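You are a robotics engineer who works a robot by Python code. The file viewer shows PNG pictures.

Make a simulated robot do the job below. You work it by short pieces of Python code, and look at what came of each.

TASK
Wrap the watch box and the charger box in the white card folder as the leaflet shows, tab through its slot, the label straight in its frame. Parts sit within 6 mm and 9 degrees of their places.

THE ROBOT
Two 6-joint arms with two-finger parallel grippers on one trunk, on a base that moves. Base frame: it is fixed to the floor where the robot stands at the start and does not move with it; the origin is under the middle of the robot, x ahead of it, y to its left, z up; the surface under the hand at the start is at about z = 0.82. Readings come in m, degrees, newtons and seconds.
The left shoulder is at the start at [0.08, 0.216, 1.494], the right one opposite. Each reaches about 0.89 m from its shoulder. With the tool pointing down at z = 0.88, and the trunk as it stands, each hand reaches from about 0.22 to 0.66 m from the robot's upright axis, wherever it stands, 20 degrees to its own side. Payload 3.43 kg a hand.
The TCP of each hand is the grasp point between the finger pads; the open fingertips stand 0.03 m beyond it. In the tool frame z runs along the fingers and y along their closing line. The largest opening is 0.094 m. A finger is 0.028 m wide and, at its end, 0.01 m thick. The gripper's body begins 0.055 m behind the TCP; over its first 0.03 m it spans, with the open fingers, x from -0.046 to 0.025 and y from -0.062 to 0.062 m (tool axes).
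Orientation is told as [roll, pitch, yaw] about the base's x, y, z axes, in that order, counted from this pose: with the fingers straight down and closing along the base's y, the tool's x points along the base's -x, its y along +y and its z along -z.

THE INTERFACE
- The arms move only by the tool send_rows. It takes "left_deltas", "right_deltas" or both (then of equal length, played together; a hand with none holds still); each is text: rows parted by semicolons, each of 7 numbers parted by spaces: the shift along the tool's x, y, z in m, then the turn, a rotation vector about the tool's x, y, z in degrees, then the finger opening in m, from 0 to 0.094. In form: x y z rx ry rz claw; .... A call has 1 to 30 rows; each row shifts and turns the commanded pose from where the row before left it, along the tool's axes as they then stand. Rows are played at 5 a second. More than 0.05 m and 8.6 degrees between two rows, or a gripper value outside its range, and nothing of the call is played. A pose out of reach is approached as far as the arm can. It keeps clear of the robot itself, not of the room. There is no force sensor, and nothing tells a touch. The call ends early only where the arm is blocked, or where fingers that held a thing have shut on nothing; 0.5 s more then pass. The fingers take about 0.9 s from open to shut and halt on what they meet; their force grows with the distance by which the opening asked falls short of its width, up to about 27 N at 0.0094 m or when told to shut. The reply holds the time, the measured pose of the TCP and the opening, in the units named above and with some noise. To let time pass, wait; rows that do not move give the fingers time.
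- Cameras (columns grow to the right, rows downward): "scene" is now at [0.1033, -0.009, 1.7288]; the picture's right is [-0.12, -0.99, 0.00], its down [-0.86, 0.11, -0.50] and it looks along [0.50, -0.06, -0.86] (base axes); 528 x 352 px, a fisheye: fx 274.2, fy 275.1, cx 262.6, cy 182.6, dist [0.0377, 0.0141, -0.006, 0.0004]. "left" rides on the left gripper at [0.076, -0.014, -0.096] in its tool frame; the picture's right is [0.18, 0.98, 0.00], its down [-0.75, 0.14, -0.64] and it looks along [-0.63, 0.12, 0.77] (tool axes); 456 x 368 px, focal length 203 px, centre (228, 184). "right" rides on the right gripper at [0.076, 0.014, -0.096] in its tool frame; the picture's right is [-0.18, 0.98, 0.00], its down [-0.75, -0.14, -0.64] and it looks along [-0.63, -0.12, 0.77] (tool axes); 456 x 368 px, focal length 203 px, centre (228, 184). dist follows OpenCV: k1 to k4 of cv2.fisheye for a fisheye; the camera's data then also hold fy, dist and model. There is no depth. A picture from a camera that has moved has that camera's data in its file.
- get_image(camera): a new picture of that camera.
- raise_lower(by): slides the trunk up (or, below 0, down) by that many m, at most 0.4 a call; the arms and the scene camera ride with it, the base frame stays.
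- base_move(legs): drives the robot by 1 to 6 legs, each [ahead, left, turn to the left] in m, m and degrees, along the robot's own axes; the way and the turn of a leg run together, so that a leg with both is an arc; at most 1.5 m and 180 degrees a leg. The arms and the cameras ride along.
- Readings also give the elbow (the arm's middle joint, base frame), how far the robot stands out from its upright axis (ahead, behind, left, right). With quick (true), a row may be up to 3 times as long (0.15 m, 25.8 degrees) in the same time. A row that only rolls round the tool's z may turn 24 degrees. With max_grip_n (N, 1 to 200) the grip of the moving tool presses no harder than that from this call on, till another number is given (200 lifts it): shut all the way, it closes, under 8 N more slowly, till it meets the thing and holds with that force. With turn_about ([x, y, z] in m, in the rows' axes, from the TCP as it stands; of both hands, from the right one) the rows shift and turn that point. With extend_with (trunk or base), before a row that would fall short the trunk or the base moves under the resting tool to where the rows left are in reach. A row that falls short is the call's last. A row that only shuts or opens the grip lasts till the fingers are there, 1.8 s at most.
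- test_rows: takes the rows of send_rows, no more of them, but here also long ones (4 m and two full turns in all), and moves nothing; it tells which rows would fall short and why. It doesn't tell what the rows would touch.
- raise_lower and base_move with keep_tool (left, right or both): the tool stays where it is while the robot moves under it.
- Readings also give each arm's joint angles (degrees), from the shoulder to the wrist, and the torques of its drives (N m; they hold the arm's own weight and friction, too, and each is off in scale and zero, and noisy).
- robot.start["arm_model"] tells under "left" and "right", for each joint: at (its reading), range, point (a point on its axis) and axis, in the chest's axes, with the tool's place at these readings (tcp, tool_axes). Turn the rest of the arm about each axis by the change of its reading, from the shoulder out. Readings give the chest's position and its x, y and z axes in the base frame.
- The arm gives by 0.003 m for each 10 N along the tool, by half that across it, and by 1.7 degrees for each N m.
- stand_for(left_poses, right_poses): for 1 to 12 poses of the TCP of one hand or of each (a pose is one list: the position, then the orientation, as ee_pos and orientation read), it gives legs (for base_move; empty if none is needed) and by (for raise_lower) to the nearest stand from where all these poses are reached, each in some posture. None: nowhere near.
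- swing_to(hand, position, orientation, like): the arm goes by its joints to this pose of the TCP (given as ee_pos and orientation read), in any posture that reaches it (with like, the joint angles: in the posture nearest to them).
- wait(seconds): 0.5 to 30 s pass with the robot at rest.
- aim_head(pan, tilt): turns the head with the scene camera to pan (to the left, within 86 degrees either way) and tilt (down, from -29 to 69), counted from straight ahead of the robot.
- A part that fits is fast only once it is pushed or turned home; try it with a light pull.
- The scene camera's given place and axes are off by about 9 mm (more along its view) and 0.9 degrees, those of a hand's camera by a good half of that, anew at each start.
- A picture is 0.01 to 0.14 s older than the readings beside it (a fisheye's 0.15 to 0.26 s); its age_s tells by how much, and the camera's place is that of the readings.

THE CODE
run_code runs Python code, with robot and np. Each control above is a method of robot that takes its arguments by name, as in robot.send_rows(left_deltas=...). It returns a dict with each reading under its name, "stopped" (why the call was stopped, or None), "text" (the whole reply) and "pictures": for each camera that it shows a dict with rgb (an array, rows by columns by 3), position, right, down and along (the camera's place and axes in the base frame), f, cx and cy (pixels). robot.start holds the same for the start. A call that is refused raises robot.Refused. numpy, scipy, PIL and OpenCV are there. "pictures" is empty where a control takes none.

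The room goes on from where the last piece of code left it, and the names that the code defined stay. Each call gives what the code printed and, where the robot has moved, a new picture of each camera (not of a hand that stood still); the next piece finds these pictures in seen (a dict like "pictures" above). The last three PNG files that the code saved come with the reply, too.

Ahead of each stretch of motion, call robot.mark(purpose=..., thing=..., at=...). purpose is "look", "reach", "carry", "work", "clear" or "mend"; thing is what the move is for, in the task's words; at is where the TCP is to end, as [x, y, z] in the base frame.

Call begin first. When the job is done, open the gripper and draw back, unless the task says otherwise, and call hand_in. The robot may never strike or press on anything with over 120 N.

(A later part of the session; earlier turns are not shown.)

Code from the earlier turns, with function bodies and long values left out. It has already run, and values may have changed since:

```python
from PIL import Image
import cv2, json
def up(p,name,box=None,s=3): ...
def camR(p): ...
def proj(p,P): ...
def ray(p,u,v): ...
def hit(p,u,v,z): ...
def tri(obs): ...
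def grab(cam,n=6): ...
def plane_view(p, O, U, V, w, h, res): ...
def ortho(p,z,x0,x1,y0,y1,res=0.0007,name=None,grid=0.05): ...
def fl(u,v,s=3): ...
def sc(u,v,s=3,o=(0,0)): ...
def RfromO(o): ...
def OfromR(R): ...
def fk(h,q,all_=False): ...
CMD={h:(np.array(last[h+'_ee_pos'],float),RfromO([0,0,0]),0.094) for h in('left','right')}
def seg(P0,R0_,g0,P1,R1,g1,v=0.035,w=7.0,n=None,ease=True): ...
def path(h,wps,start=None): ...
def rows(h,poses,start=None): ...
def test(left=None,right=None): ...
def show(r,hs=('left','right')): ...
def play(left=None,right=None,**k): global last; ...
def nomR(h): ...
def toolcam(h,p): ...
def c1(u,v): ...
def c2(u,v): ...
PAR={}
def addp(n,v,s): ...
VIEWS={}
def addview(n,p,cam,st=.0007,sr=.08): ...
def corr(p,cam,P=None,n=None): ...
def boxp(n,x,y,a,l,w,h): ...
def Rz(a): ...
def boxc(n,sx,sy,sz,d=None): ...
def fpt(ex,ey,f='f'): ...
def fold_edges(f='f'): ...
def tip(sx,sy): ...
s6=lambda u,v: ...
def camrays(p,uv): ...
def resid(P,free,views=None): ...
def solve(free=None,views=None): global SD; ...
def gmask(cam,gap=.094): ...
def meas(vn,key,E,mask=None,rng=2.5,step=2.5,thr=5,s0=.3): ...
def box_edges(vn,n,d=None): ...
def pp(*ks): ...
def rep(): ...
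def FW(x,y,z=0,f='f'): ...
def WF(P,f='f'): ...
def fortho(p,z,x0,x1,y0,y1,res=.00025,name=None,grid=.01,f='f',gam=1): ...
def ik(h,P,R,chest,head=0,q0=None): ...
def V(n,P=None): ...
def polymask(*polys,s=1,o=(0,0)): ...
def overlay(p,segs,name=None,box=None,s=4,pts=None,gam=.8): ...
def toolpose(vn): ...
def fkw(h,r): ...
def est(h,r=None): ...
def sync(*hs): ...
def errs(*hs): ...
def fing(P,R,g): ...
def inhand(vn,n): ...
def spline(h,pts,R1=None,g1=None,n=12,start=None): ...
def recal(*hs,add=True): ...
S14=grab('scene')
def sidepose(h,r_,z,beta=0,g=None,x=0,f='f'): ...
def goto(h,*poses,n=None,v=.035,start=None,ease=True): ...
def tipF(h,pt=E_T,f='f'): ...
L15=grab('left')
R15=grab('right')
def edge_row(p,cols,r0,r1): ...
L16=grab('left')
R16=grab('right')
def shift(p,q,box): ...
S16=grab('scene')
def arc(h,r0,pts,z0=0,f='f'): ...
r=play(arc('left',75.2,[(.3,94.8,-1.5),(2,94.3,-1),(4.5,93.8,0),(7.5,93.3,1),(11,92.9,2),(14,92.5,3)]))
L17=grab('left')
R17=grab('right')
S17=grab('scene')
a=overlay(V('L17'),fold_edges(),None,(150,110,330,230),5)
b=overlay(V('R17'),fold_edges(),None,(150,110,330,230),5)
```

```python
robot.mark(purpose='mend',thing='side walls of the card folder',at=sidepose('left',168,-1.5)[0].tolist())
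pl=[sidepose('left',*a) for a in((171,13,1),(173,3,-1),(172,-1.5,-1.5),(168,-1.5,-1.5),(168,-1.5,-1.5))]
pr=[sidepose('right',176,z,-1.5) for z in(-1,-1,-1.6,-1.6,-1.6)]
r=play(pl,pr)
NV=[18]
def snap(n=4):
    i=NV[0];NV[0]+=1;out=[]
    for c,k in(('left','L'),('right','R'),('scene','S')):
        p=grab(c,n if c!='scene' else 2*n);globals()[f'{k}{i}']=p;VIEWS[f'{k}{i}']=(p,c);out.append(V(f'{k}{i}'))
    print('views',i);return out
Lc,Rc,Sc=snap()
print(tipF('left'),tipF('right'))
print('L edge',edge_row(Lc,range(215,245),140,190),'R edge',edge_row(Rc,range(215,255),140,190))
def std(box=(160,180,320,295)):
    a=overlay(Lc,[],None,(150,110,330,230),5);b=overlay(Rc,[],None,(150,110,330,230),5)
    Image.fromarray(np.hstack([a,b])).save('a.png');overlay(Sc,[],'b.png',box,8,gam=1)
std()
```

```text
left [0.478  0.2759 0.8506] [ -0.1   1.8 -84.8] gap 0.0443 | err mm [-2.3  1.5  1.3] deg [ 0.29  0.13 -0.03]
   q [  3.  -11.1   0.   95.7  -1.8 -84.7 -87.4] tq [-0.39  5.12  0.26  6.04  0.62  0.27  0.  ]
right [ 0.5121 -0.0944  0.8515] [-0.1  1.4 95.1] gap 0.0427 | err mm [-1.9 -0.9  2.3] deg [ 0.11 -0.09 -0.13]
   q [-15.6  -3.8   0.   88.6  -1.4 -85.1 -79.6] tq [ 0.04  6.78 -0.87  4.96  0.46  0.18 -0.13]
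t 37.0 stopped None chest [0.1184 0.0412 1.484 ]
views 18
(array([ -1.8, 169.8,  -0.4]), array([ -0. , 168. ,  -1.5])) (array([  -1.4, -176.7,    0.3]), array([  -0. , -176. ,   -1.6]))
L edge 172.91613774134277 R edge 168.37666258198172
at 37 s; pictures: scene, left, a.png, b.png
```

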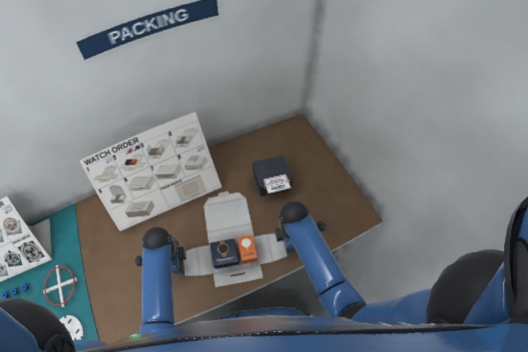

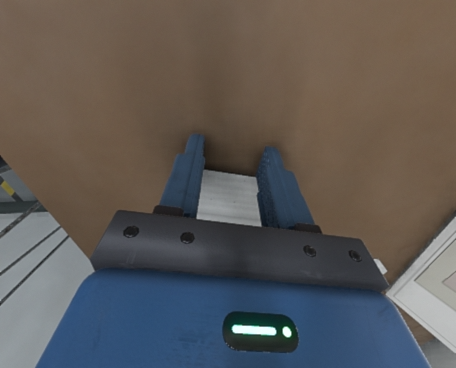

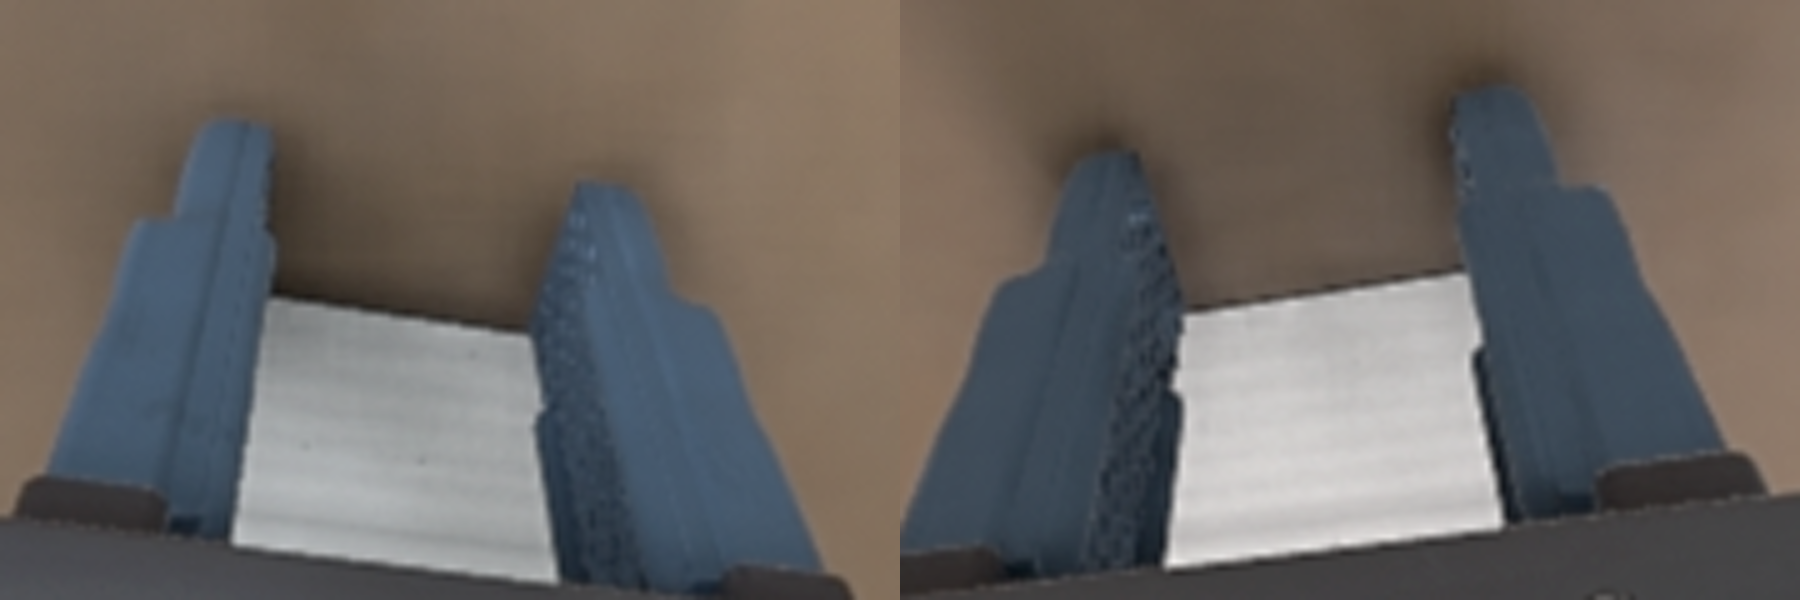

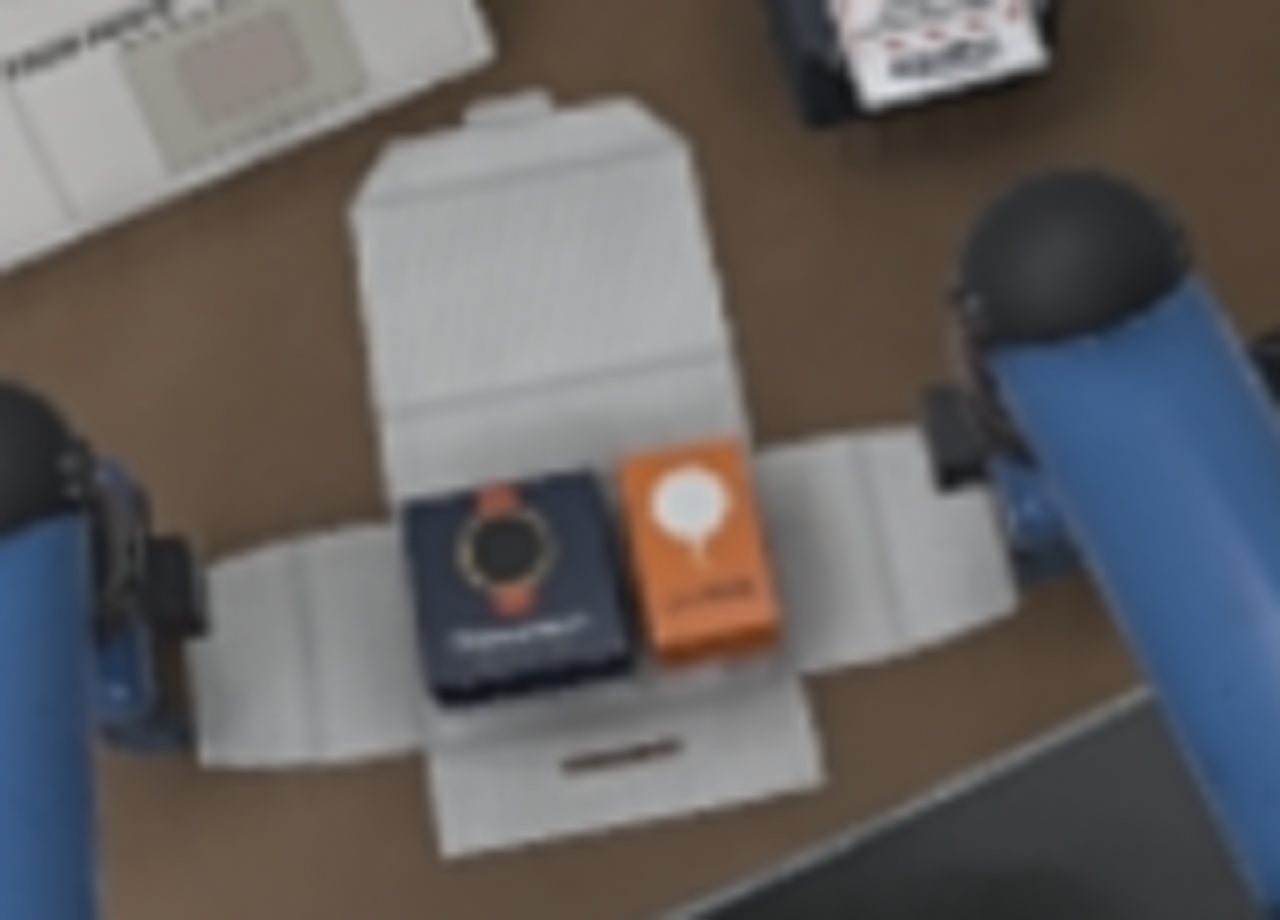

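```python
pl=[sidepose('left',*a) for a in((167,-1.0,-1),(167,-.7,-.5),(167,-.7,-.5))]
pr=[sidepose('right',*a) for a in((174.5,-1.0,-1),(174.5,-.6,-.5),(174.5,-.6,-.5))]
r=play(pl,pr);Lc,Rc,Sc=snap()
print(tipF('left'),tipF('right'))
print('L edge',edge_row(Lc,range(215,245),140,190),'R edge',edge_row(Rc,range(215,255),140,190));std()
```

```text
left [0.4785 0.2759 0.8504] [ -0.1   0.8 -84.9] gap 0.044 | err mm [-1.8  2.   0.6] deg [ 0.29  0.13 -0.13]
   q [  3.8 -11.    0.   95.7  -0.8 -84.8 -88.4] tq [-0.86  5.74  0.13  6.34  1.03  0.58 -0.05]
right [ 0.5121 -0.094   0.8514] [-0.1  0.8 95.2] gap 0.0431 | err mm [-1.8 -1.4  1.5] deg [-0.29 -0.13 -0.03]
   q [-15.3  -3.9   0.   88.9  -0.7 -85.  -80. ] tq [-0.47  7.32 -0.45  7.03  0.96  0.26 -0.12]
t 37.8 stopped None chest [0.119  0.0385 1.4829]
views 19
(array([ -1.9, 168.4,  -0.7]), array([ -0. , 167. ,  -0.7])) (array([  -1.3, -176.1,    0.5]), array([   0. , -174.5,   -0.6]))
L edge 172.74653925732827 R edge 167.14331593198136
at 38 s; pictures: scene, a.png, b.png
```

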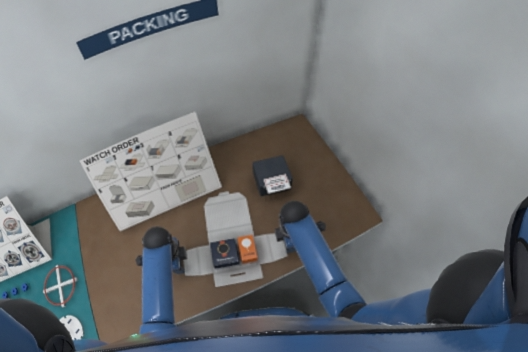

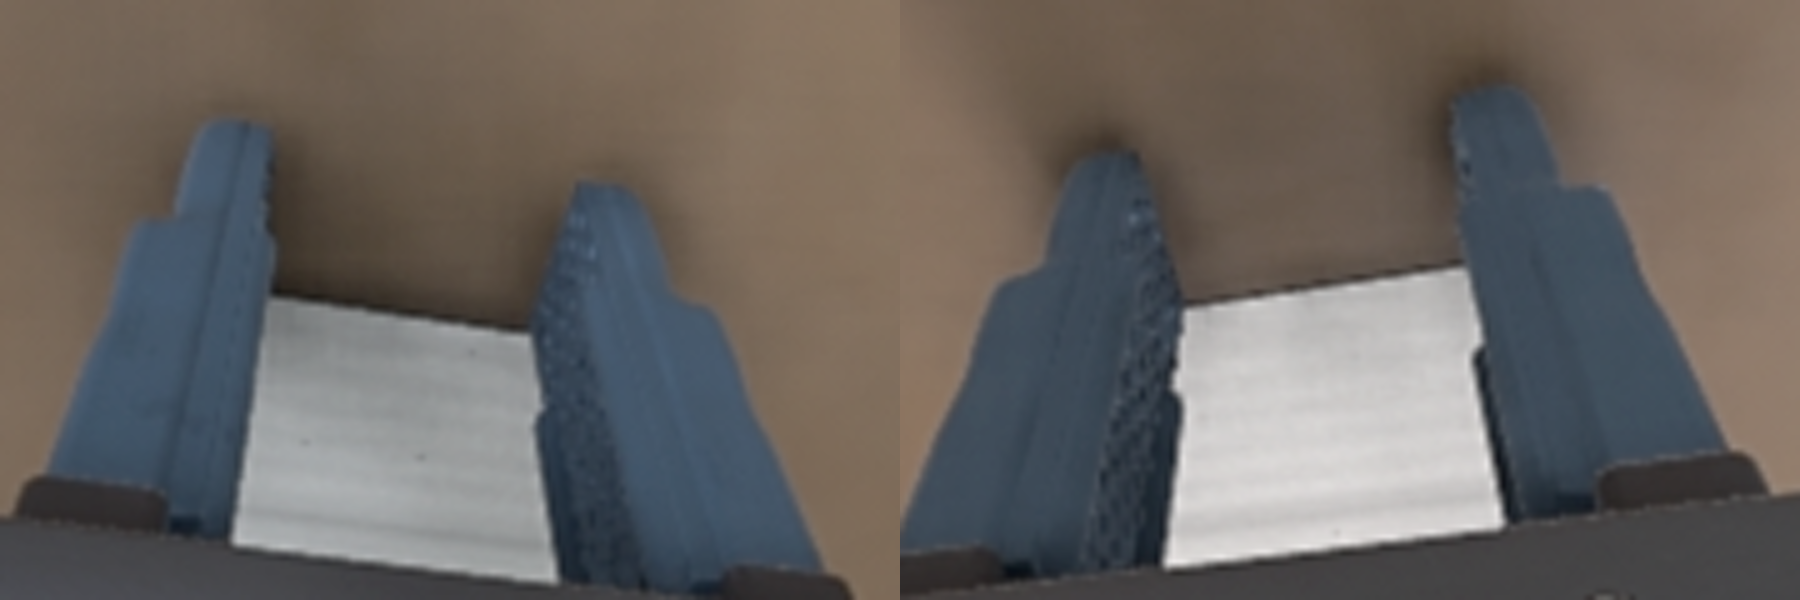

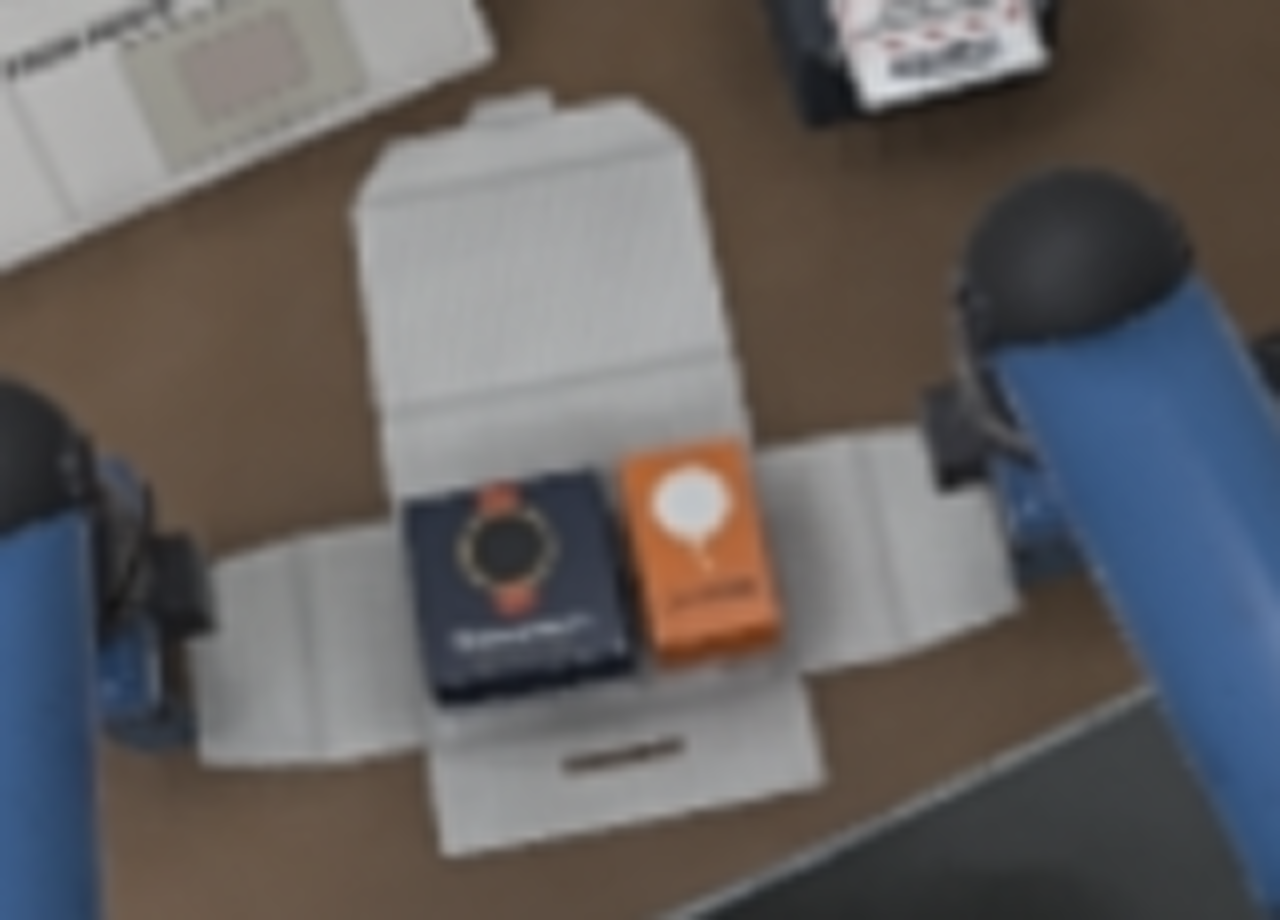

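```python
robot.mark(purpose='work',thing='side walls of the card folder',at=arc('left',73.8,[(15,90.8,3)])[0][0].tolist())
pl=arc('left',73.8,[(-.3,93.2,-.5),(.8,93,-.5),(2.5,92.7,0),(5,92.3,0),(8,91.8,1),(11.5,91.3,2),(15,90.8,3),(15,90.8,3)])
pr=[sidepose('right',174.5,-1.6,-.5)]
r=play(pl,pr);Lc,Rc,Sc=snap()
print(tipF('left'),tipF('right'))
print('L edge',edge_row(Lc,range(215,245),140,190),'R edge',edge_row(Rc,range(215,255),140,190));std()
```

```text
left [0.4792 0.2713 0.8742] [  0.1  -2.4 -85. ] gap 0.044 | err mm [-1.5  1.1  1. ] deg [ 0.61 -0.05 -0.22]
   q [  5.4 -11.8   0.  100.7   2.5 -88.8 -90.1] tq [-0.85  5.75  0.18  6.77  1.24  0.32 -0.08]
right [ 0.512  -0.0941  0.8514] [ 0.   0.7 95.1] gap 0.0431 | err mm [-1.9 -1.5  2.5] deg [-0.2  -0.02 -0.13]
   q [-15.3  -3.9   0.   88.8  -0.7 -85.  -80. ] tq [-1.23  7.48 -1.05  6.05  1.03  0.34 -0.11]
t 39.6 stopped None chest [0.119  0.0388 1.483 ]
views 20
(array([ -1.3, 162.8,  24.2]), array([  0. , 161.5,  23.5])) (array([  -1.5, -176.1,    0.4]), array([   0. , -174.5,   -1.6]))
L edge 173.27150463632296 R edge 167.05938379254445
at 40 s; pictures: scene, left, a.png, b.png
```

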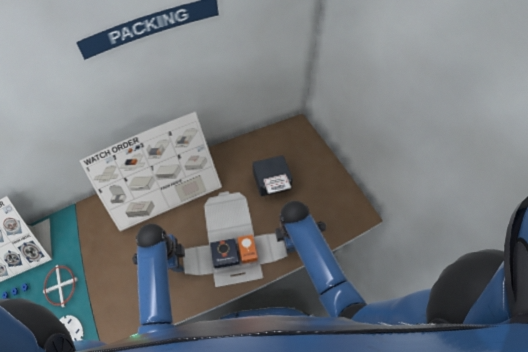

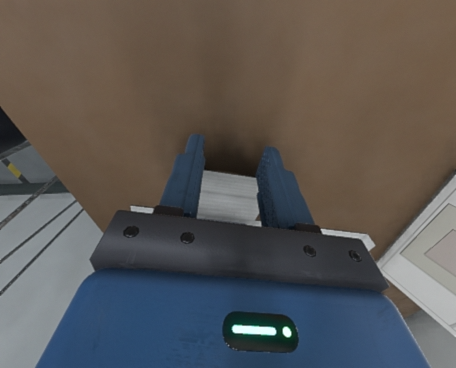

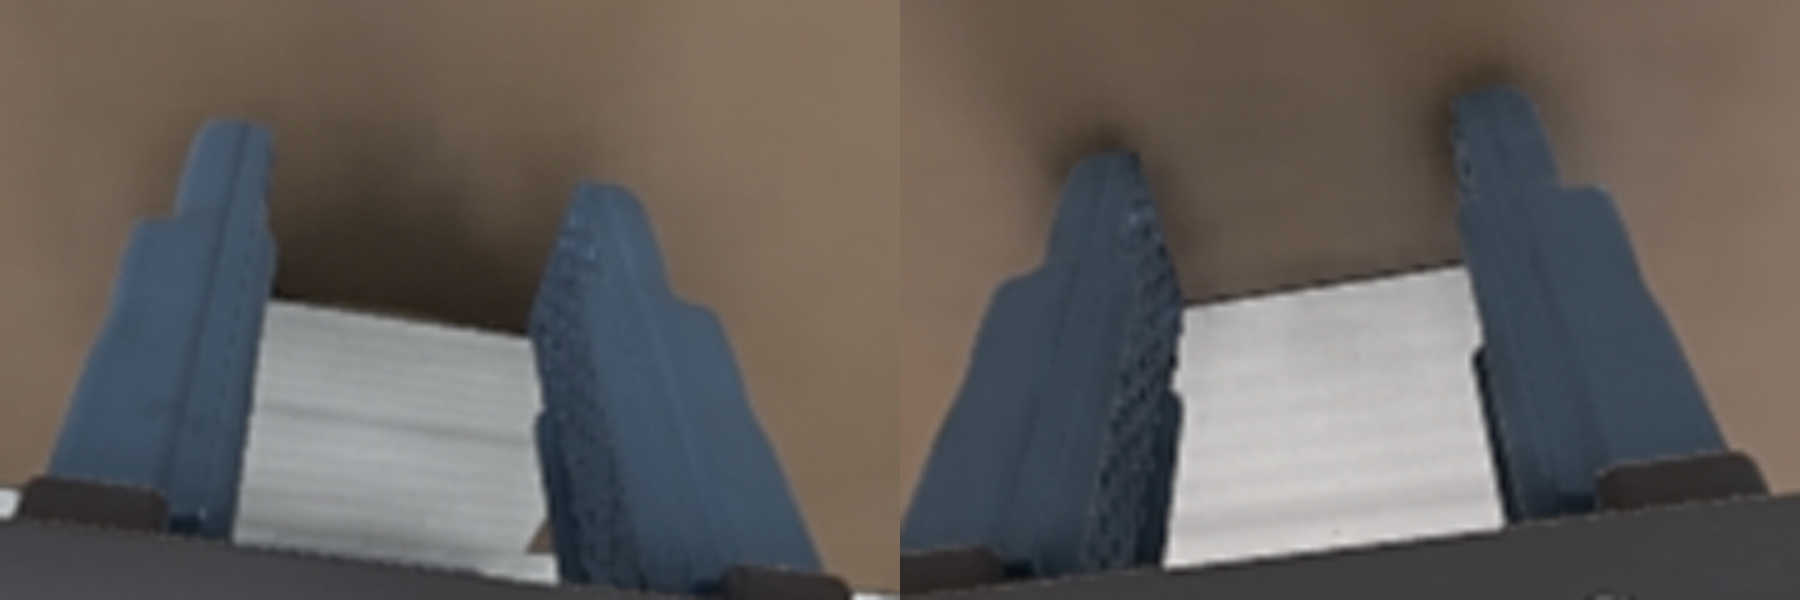

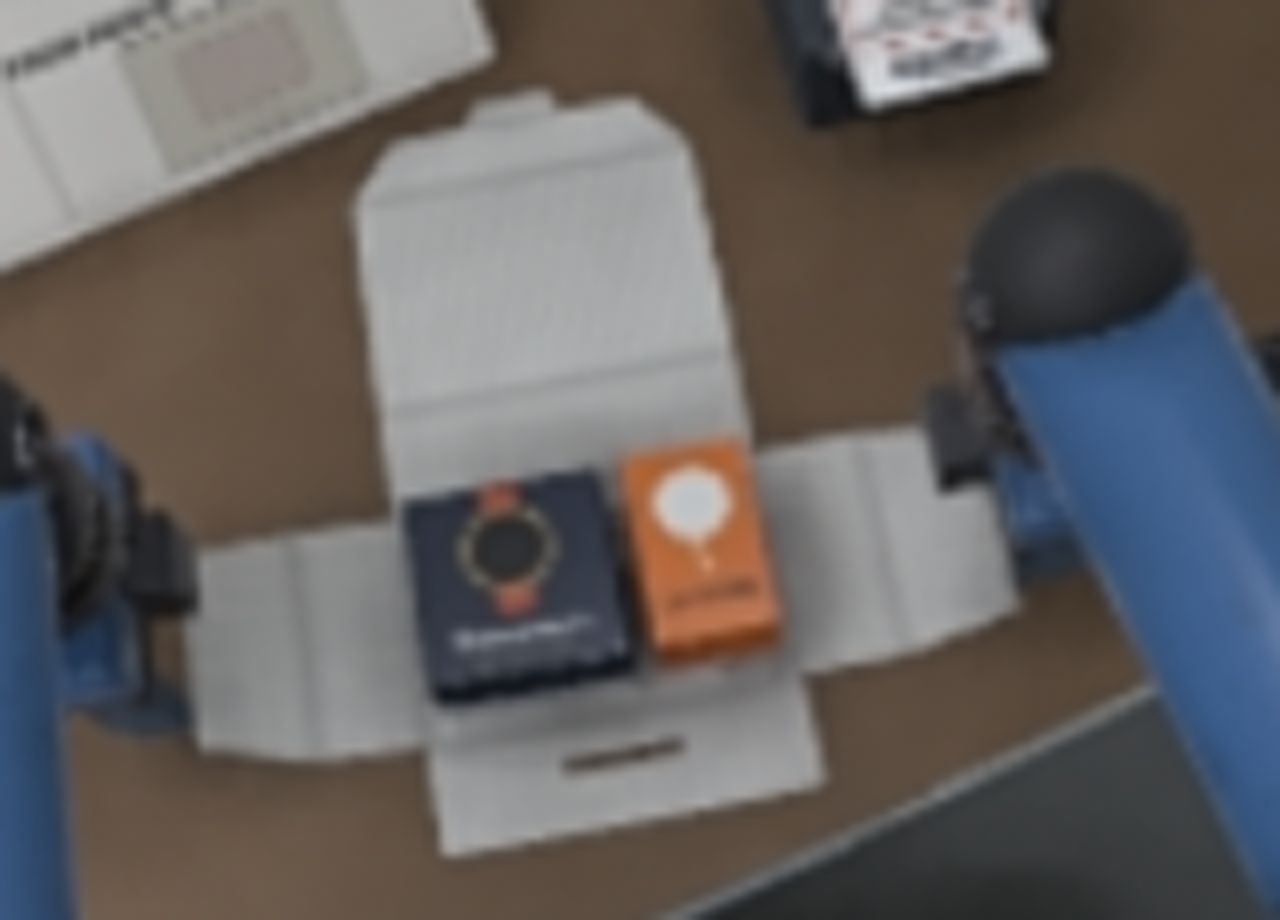

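```python
for n in('x','y','a'): addp('g'+n,PAR['f'+n],.1)
PAR['gx'],PAR['gy']=FW(0,-.0035)[:2]
D=dict(a=51.5,b=77.5,sw=44.5,sf=50.8,bw=46.8,lid=104.0,ff=29.0,tab=11.5,fw=45.0)
ANG=dict(lw=0,lf=0,rw=0,rf=0,fw=0,bw=0,lid=0,ff=0,tab=0)
def chain(o,L,A):
    pts=[np.array([o,.75])];th=0
    for l,a in zip(L,A): th+=a;pts.append(pts[-1]+l*np.array([np.cos(np.radians(th)),np.sin(np.radians(th))]))
    return pts
def panels(A=None):
    A={**ANG,**(A or {})};Q={}
    for s,k in((1,'l'),(-1,'r')):
        c=chain(D['b'],[D['sw'],D['sf']],[A[k+'w'],A[k+'f']]);q=lambda i,w:[w,s*c[i][0],c[i][1]]
        Q[k+'w']=[q(0,49.7),q(1,49.7),q(1,-49.7),q(0,-49.7)];Q[k+'f']=[q(1,49.7),q(2,41.7),q(2,-41.7),q(1,-49.7)]
    c=chain(D['a'],[14.3,6.5,24.2],[A['fw'],0,0]);q=lambda i,w:[-c[i][0],w,c[i][1]]
    Q['fw']=[q(0,78.5),q(3,78.5),q(3,-78.5),q(0,-78.5)];Q['slot']=[q(1,24.4),q(2,24.4),q(2,-24.4),q(1,-24.4)]
    c=chain(D['a'],[D['bw'],D['lid'],D['ff'],D['tab']],[A['bw'],A['lid'],A['ff'],A['tab']]);q=lambda i,w:[c[i][0],w,c[i][1]]
    for i,(k,w0,w1) in enumerate((('bw',78.5,78.5),('lid',78.5,78.5),('ff',78.5,56.4),('tab',21.5,17.5))): Q[k]=[q(i,w0),q(i+1,w1),q(i+1,-w1),q(i,-w0)]
    return {k:np.array(v) for k,v in Q.items()}
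def GW(x,y,z): return FW(x/1000,y/1000,z/1000,'g')
def WG(P): return WF(P,'g')*1000
def msegs(A=None,only=None):
    S=[]
    for k,q in panels(A).items():
        if only and k not in only: continue
        w=[GW(*v) for v in q];S+=list(zip(w,w[1:]+w[:1]))
    return S
for lw in(0,3,6,9):
    c=chain(D['b'],[D['sw']],[lw]);print(lw,proj(Lc,GW(0,c[1][0],c[1][1]+.75)))
print(Lc['rgb'][186:204,226:234].mean((1,2)).round(1))
a=overlay(Lc,msegs(dict(lw=4,lf=21)),None,(150,140,300,240),7);b=overlay(Sc,msegs(dict(lw=4,lf=21)),None,(170,190,300,290),7)
Image.fromarray(np.hstack([a,b])).save('a.png')
```

```text
0 [220.643  189.4912]
3 [220.5705 191.0905]
6 [220.4777 192.7943]
9 [220.3645 194.5982]
[140.2 138.8 141.  144.3 143.6 145.3 145.7 141.  133.  129.  137.5 144.  146.  147.7 150.8 154.4 150.1 147.2]
at 40 s; pictures: a.png
```

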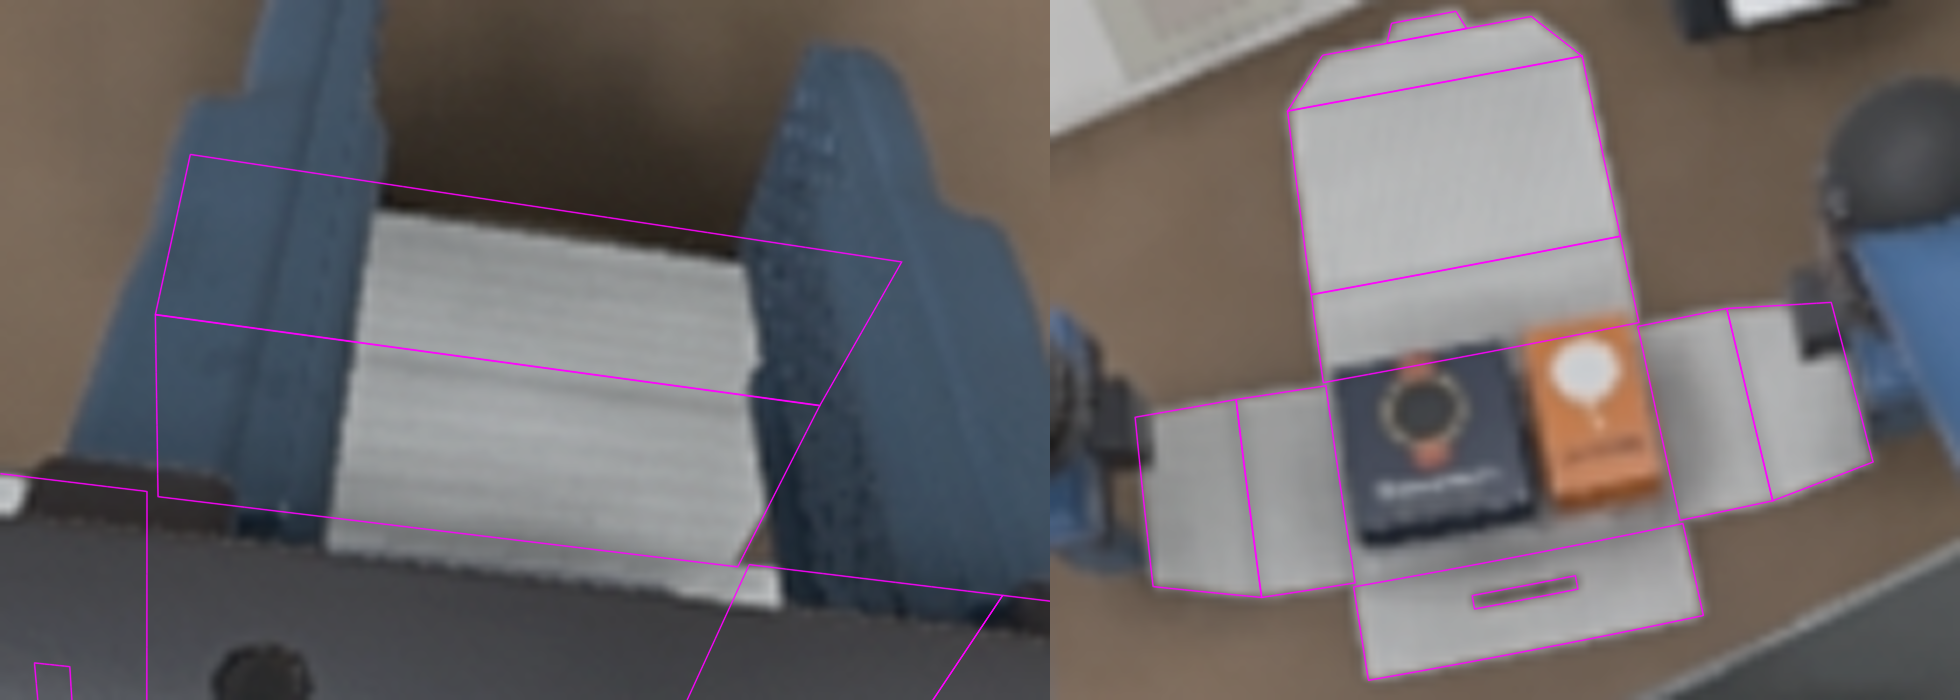

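```python
robot.mark(purpose='work',thing='side walls of the card folder',at=arc('right',81.1,[(23,90,8)])[0][0].tolist())
pr=arc('right',81.1,[(-.6,93.2,-.5),(.8,93,-.5),(2.5,92.7,0),(5,92.3,0),(8,91.8,1),(11.5,91.3,2),(15,90.8,4),(19,90.4,6),(23,90,8),(23,90,8)])
pl=[CMD['left']]*7+arc('left',73.8,[(19,90.4,5.5),(23,90,8)])
r=play(pl,pr);Lc,Rc,Sc=snap()
print(tipF('left'),tipF('right'))
print('L edge',edge_row(Lc,range(215,245),140,200),'R edge',edge_row(Rc,range(215,255),140,200));std()
```

```text
left [0.4801 0.2679 0.8838] [  0.2  -7.8 -85. ] gap 0.044 | err mm [-0.8  0.   0.4] deg [ 0.22 -0.18 -0.2 ]
   q [  8.6 -11.8   0.  102.2   7.9 -90.7 -93.3] tq [ 0.08  4.12  0.38  6.84  0.51  0.15 -0.09]
right [ 0.5135 -0.0873  0.8831] [-0.2 -7.7 95. ] gap 0.0431 | err mm [ 0.2 -1.  -0.3] deg [-0.28 -0.22 -0.26]
   q [-11.2  -5.3   0.   95.7   7.7 -89.5 -84. ] tq [-0.45  7.81 -0.93  7.07  1.04  0.25 -0.09]
t 41.8 stopped None chest [0.1192 0.0407 1.4845]
views 21
(array([ -0.5, 157.6,  36. ]), array([  0. , 156.6,  35.2])) (array([  -0.5, -164.8,   34.6]), array([   0. , -163.9,   35.2]))
L edge 174.26608219521262 R edge 169.40000267615738
at 42 s; pictures: scene, right, left, a.png, b.png
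```

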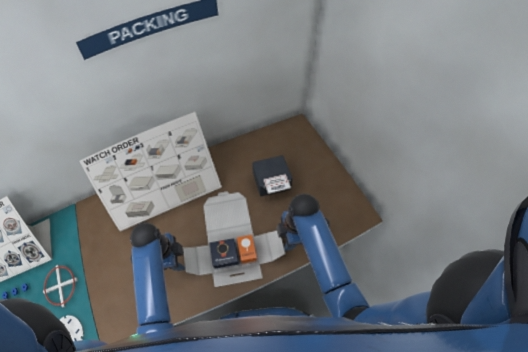

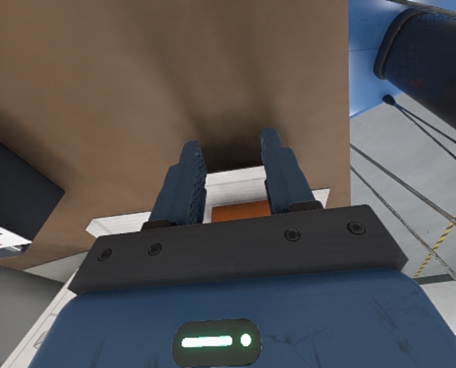

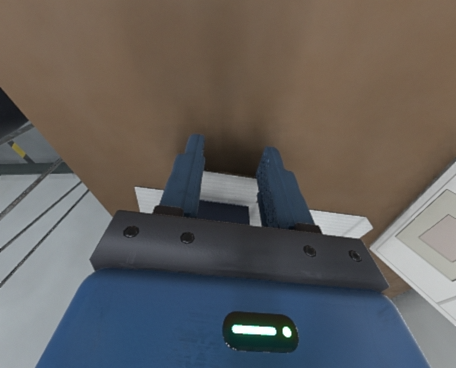

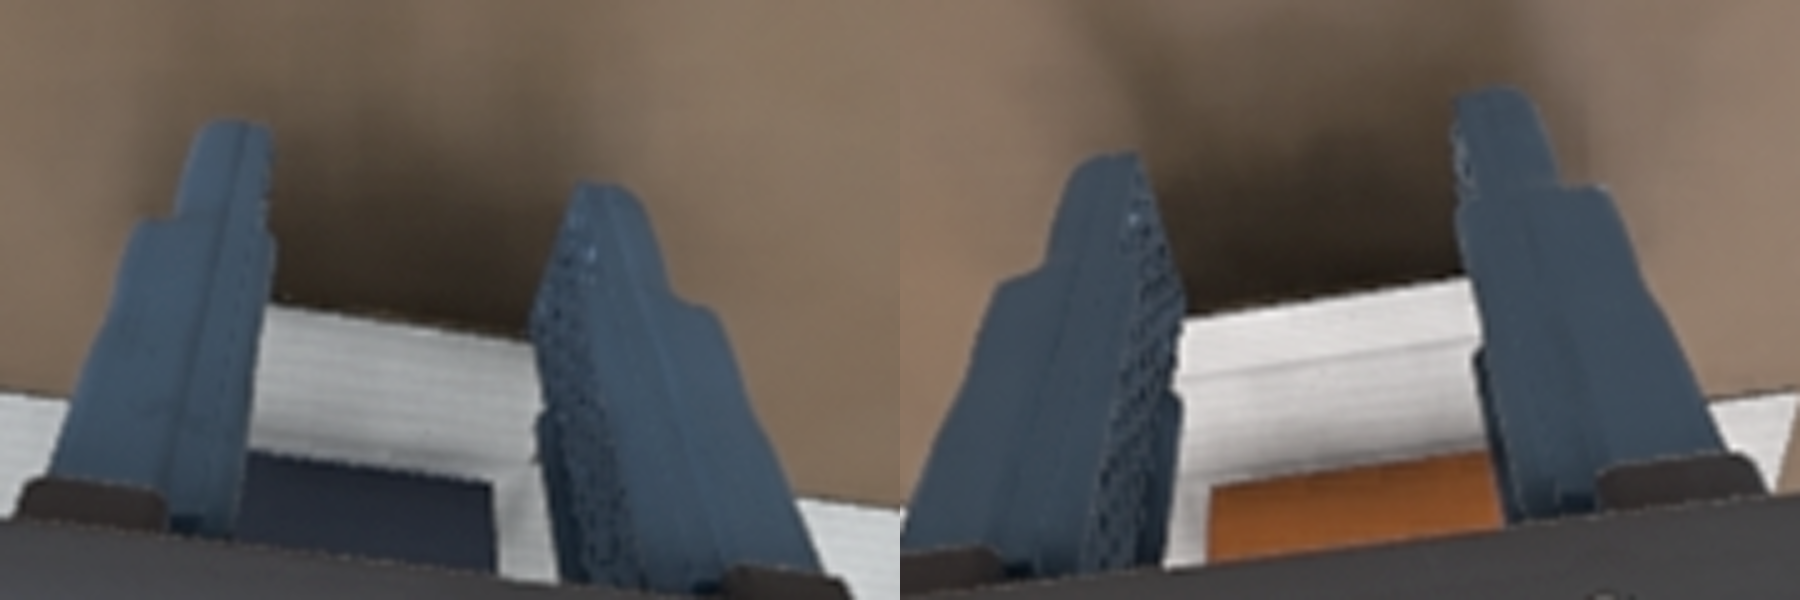

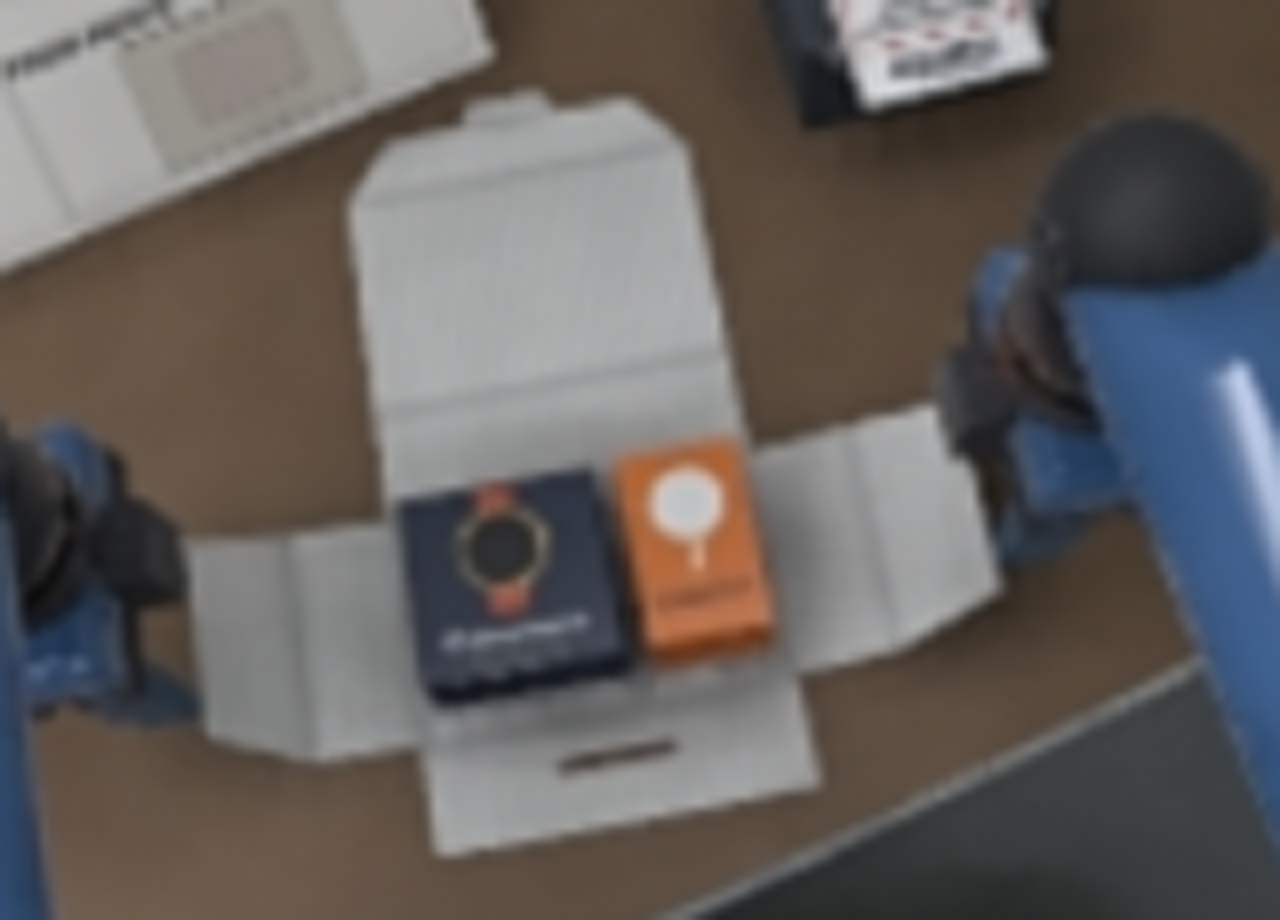

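```python
pl=arc('left',75.8,[(27,88.2,10),(32,88.1,12),(37,88,14),(42,87.8,16),(46,87,18),(48,84,18),(48,84,18)])
pr=arc('right',79.1,[(27,91.7,10),(32,91.5,12),(37,91.3,14),(42,91,16),(46,90,18),(48,87,18),(48,87,18)])
robot.mark(purpose='work',thing='side walls of the card folder',at=pl[-1][0].tolist())
r=play(pl,pr);Lc,Rc,Sc=snap()
print(tipF('left'),tipF('right'));std()
```

```text
left [0.4803 0.2484 0.9074] [  0.2 -17.8 -84.8] gap 0.044 | err mm [-2.4  0.5  0.2] deg [ 0.22 -0.17  0.03]
   q [ 11.5 -12.    0.  105.2  17.7 -94.8 -94.8] tq [ 0.3   4.85  0.13  6.96  0.46  0.07 -0.09]
right [ 0.5093 -0.0647  0.9083] [ -0.2 -18.2  95.2] gap 0.0431 | err mm [-2.  -0.3 -1.1] deg [ 0.22 -0.17 -0.09]
   q [ -8.7  -5.9   0.   99.6  18.  -92.4 -85.7] tq [ 0.24  6.82 -0.69  7.08  0.59  0.21 -0.05]
t 43.5 stopped None chest [0.119  0.0409 1.4845]
views 22
(array([ -1.9, 132.7,  63.2]), array([ -0. , 132. ,  62.4])) (array([  -1.9, -137.9,   64. ]), array([   0. , -137.3,   64.7]))
at 44 s; pictures: scene, right, left, a.png, b.png
```

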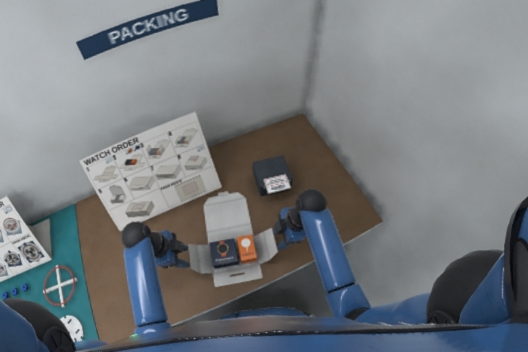

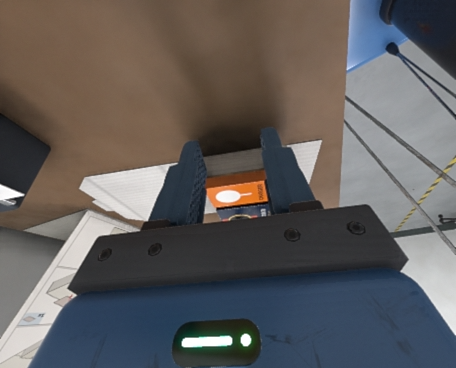

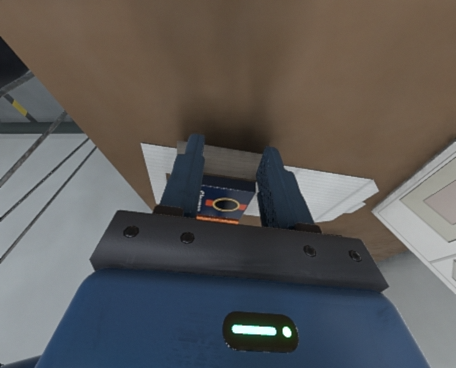

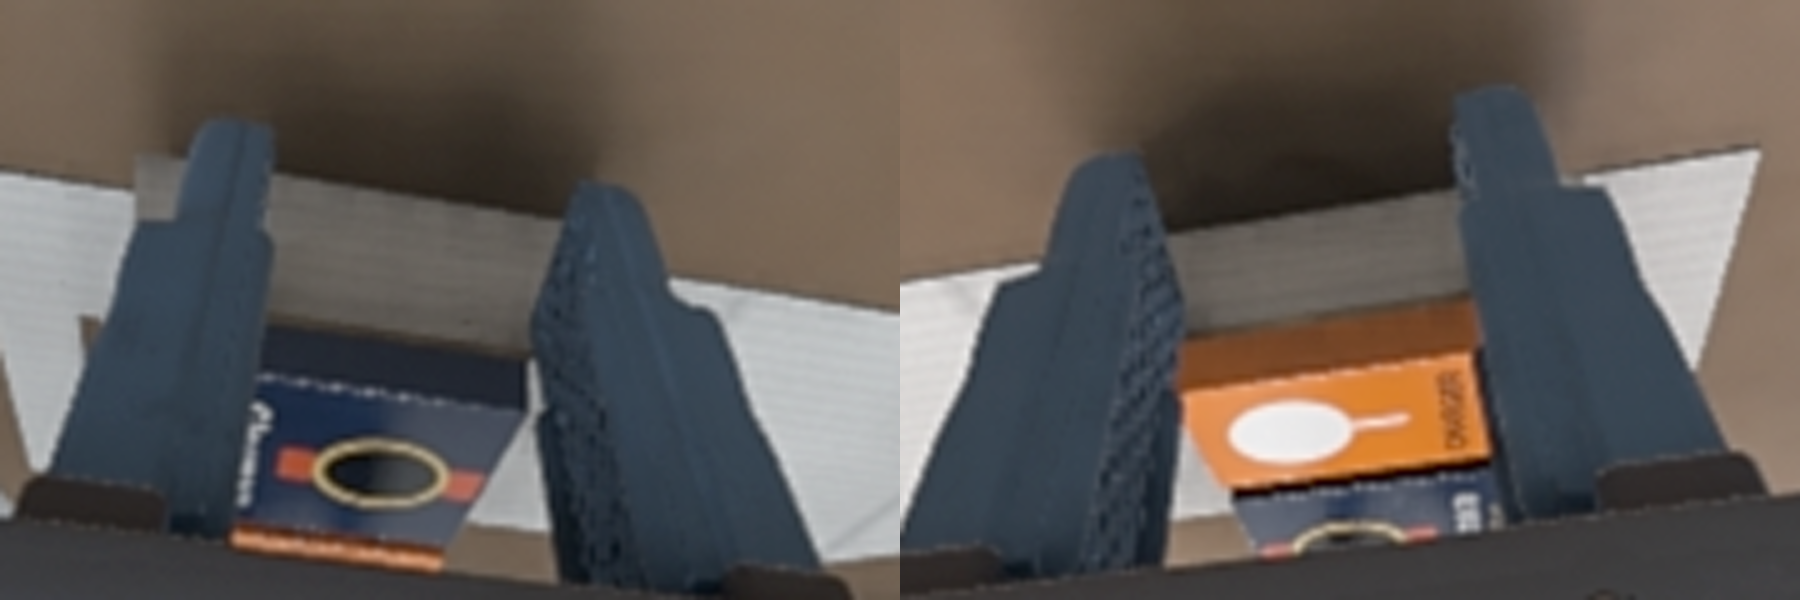

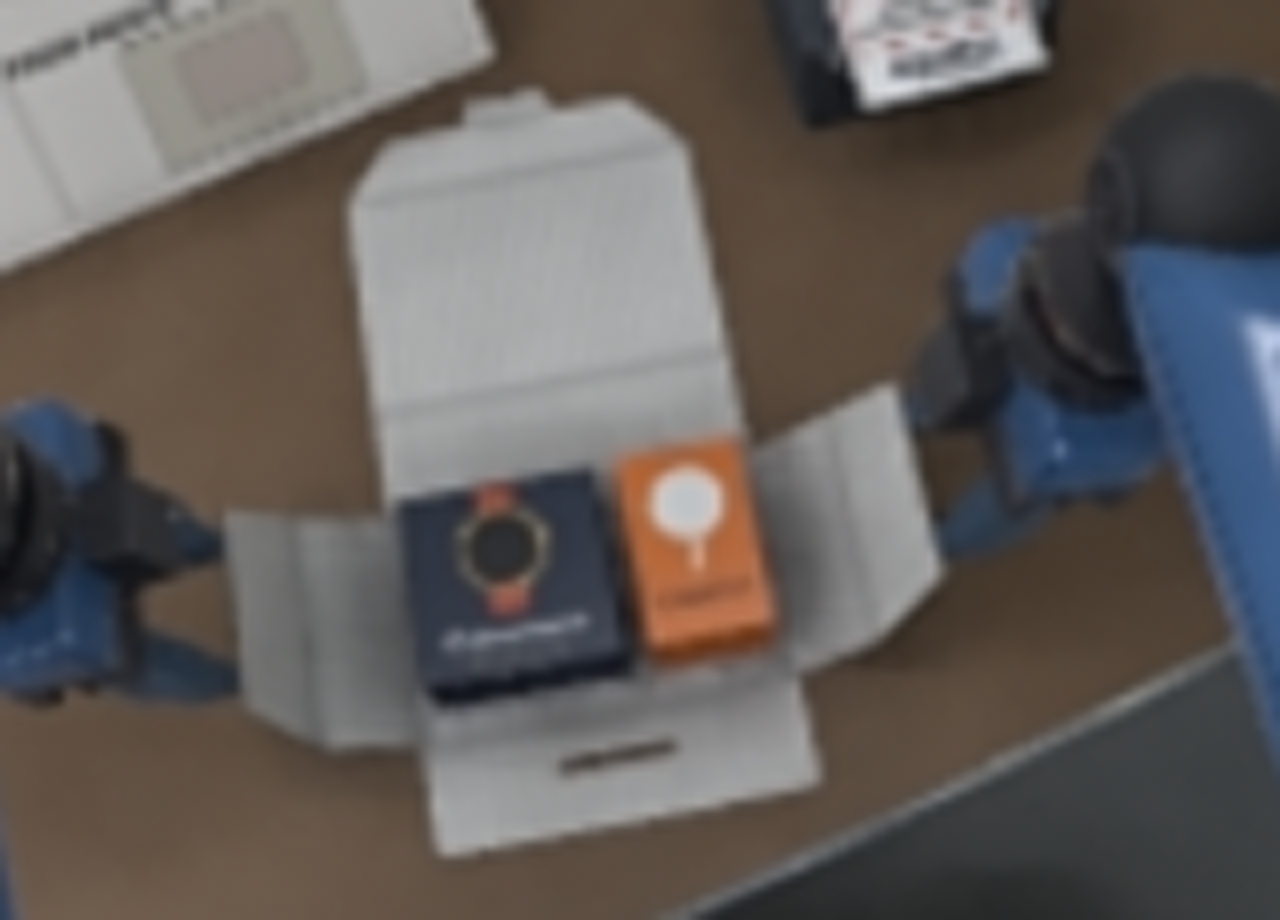

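```python
pl=arc('left',76.8,[(49,77,19),(50,68,20),(52,58,21),(56,48,22),(63,41,23),(74,38,24),(86,37,25),(95,37,25),(99,37,25),(99,37,25)])
pr=arc('right',80.1,[(49,79,19),(51,69,20),(53,58,21),(57,48,22),(63,41,23),(73,38,24),(84,37,25),(92,37,25),(96,37,25),(96,37,25)])
robot.mark(purpose='work',thing='side walls of the card folder',at=pl[-1][0].tolist())
test(pl,pr);r=play(pl,pr);Lc,Rc,Sc=snap()
print(tipF('left'),tipF('right'));std()
```

```text
every row is in reach
left [0.4865 0.1897 0.8777] [  0.1 -25.  -85. ] gap 0.044 | err mm [-1.5 -0.2 -0.8] deg [ 0.01 -0.09 -0.19]
   q [  4.5 -11.4   0.   97.8  25.  -86.3 -90.8] tq [-0.49  4.41  0.05  5.75  0.91  0.02 -0.08]
right [ 0.5052 -0.0056  0.8779] [ -0.1 -24.8  95.2] gap 0.0432 | err mm [-0.8  0.7 -0.8] deg [-0.19 -0.11 -0.07]
   q [-15.   -4.2   0.   90.6  24.8 -82.6 -82.7] tq [ 0.74  8.26 -1.12  7.15  0.78  0.17 -0.08]
t 45.9 stopped None chest [0.12   0.041  1.4844]
views 23
(array([-0.8, 71.6, 37.1]), array([ 0. , 71. , 36.5])) (array([ -0.4, -76.2,  36.2]), array([ -0. , -76.2,  36.8]))
at 46 s; pictures: scene, right, left, a.png, b.png
```

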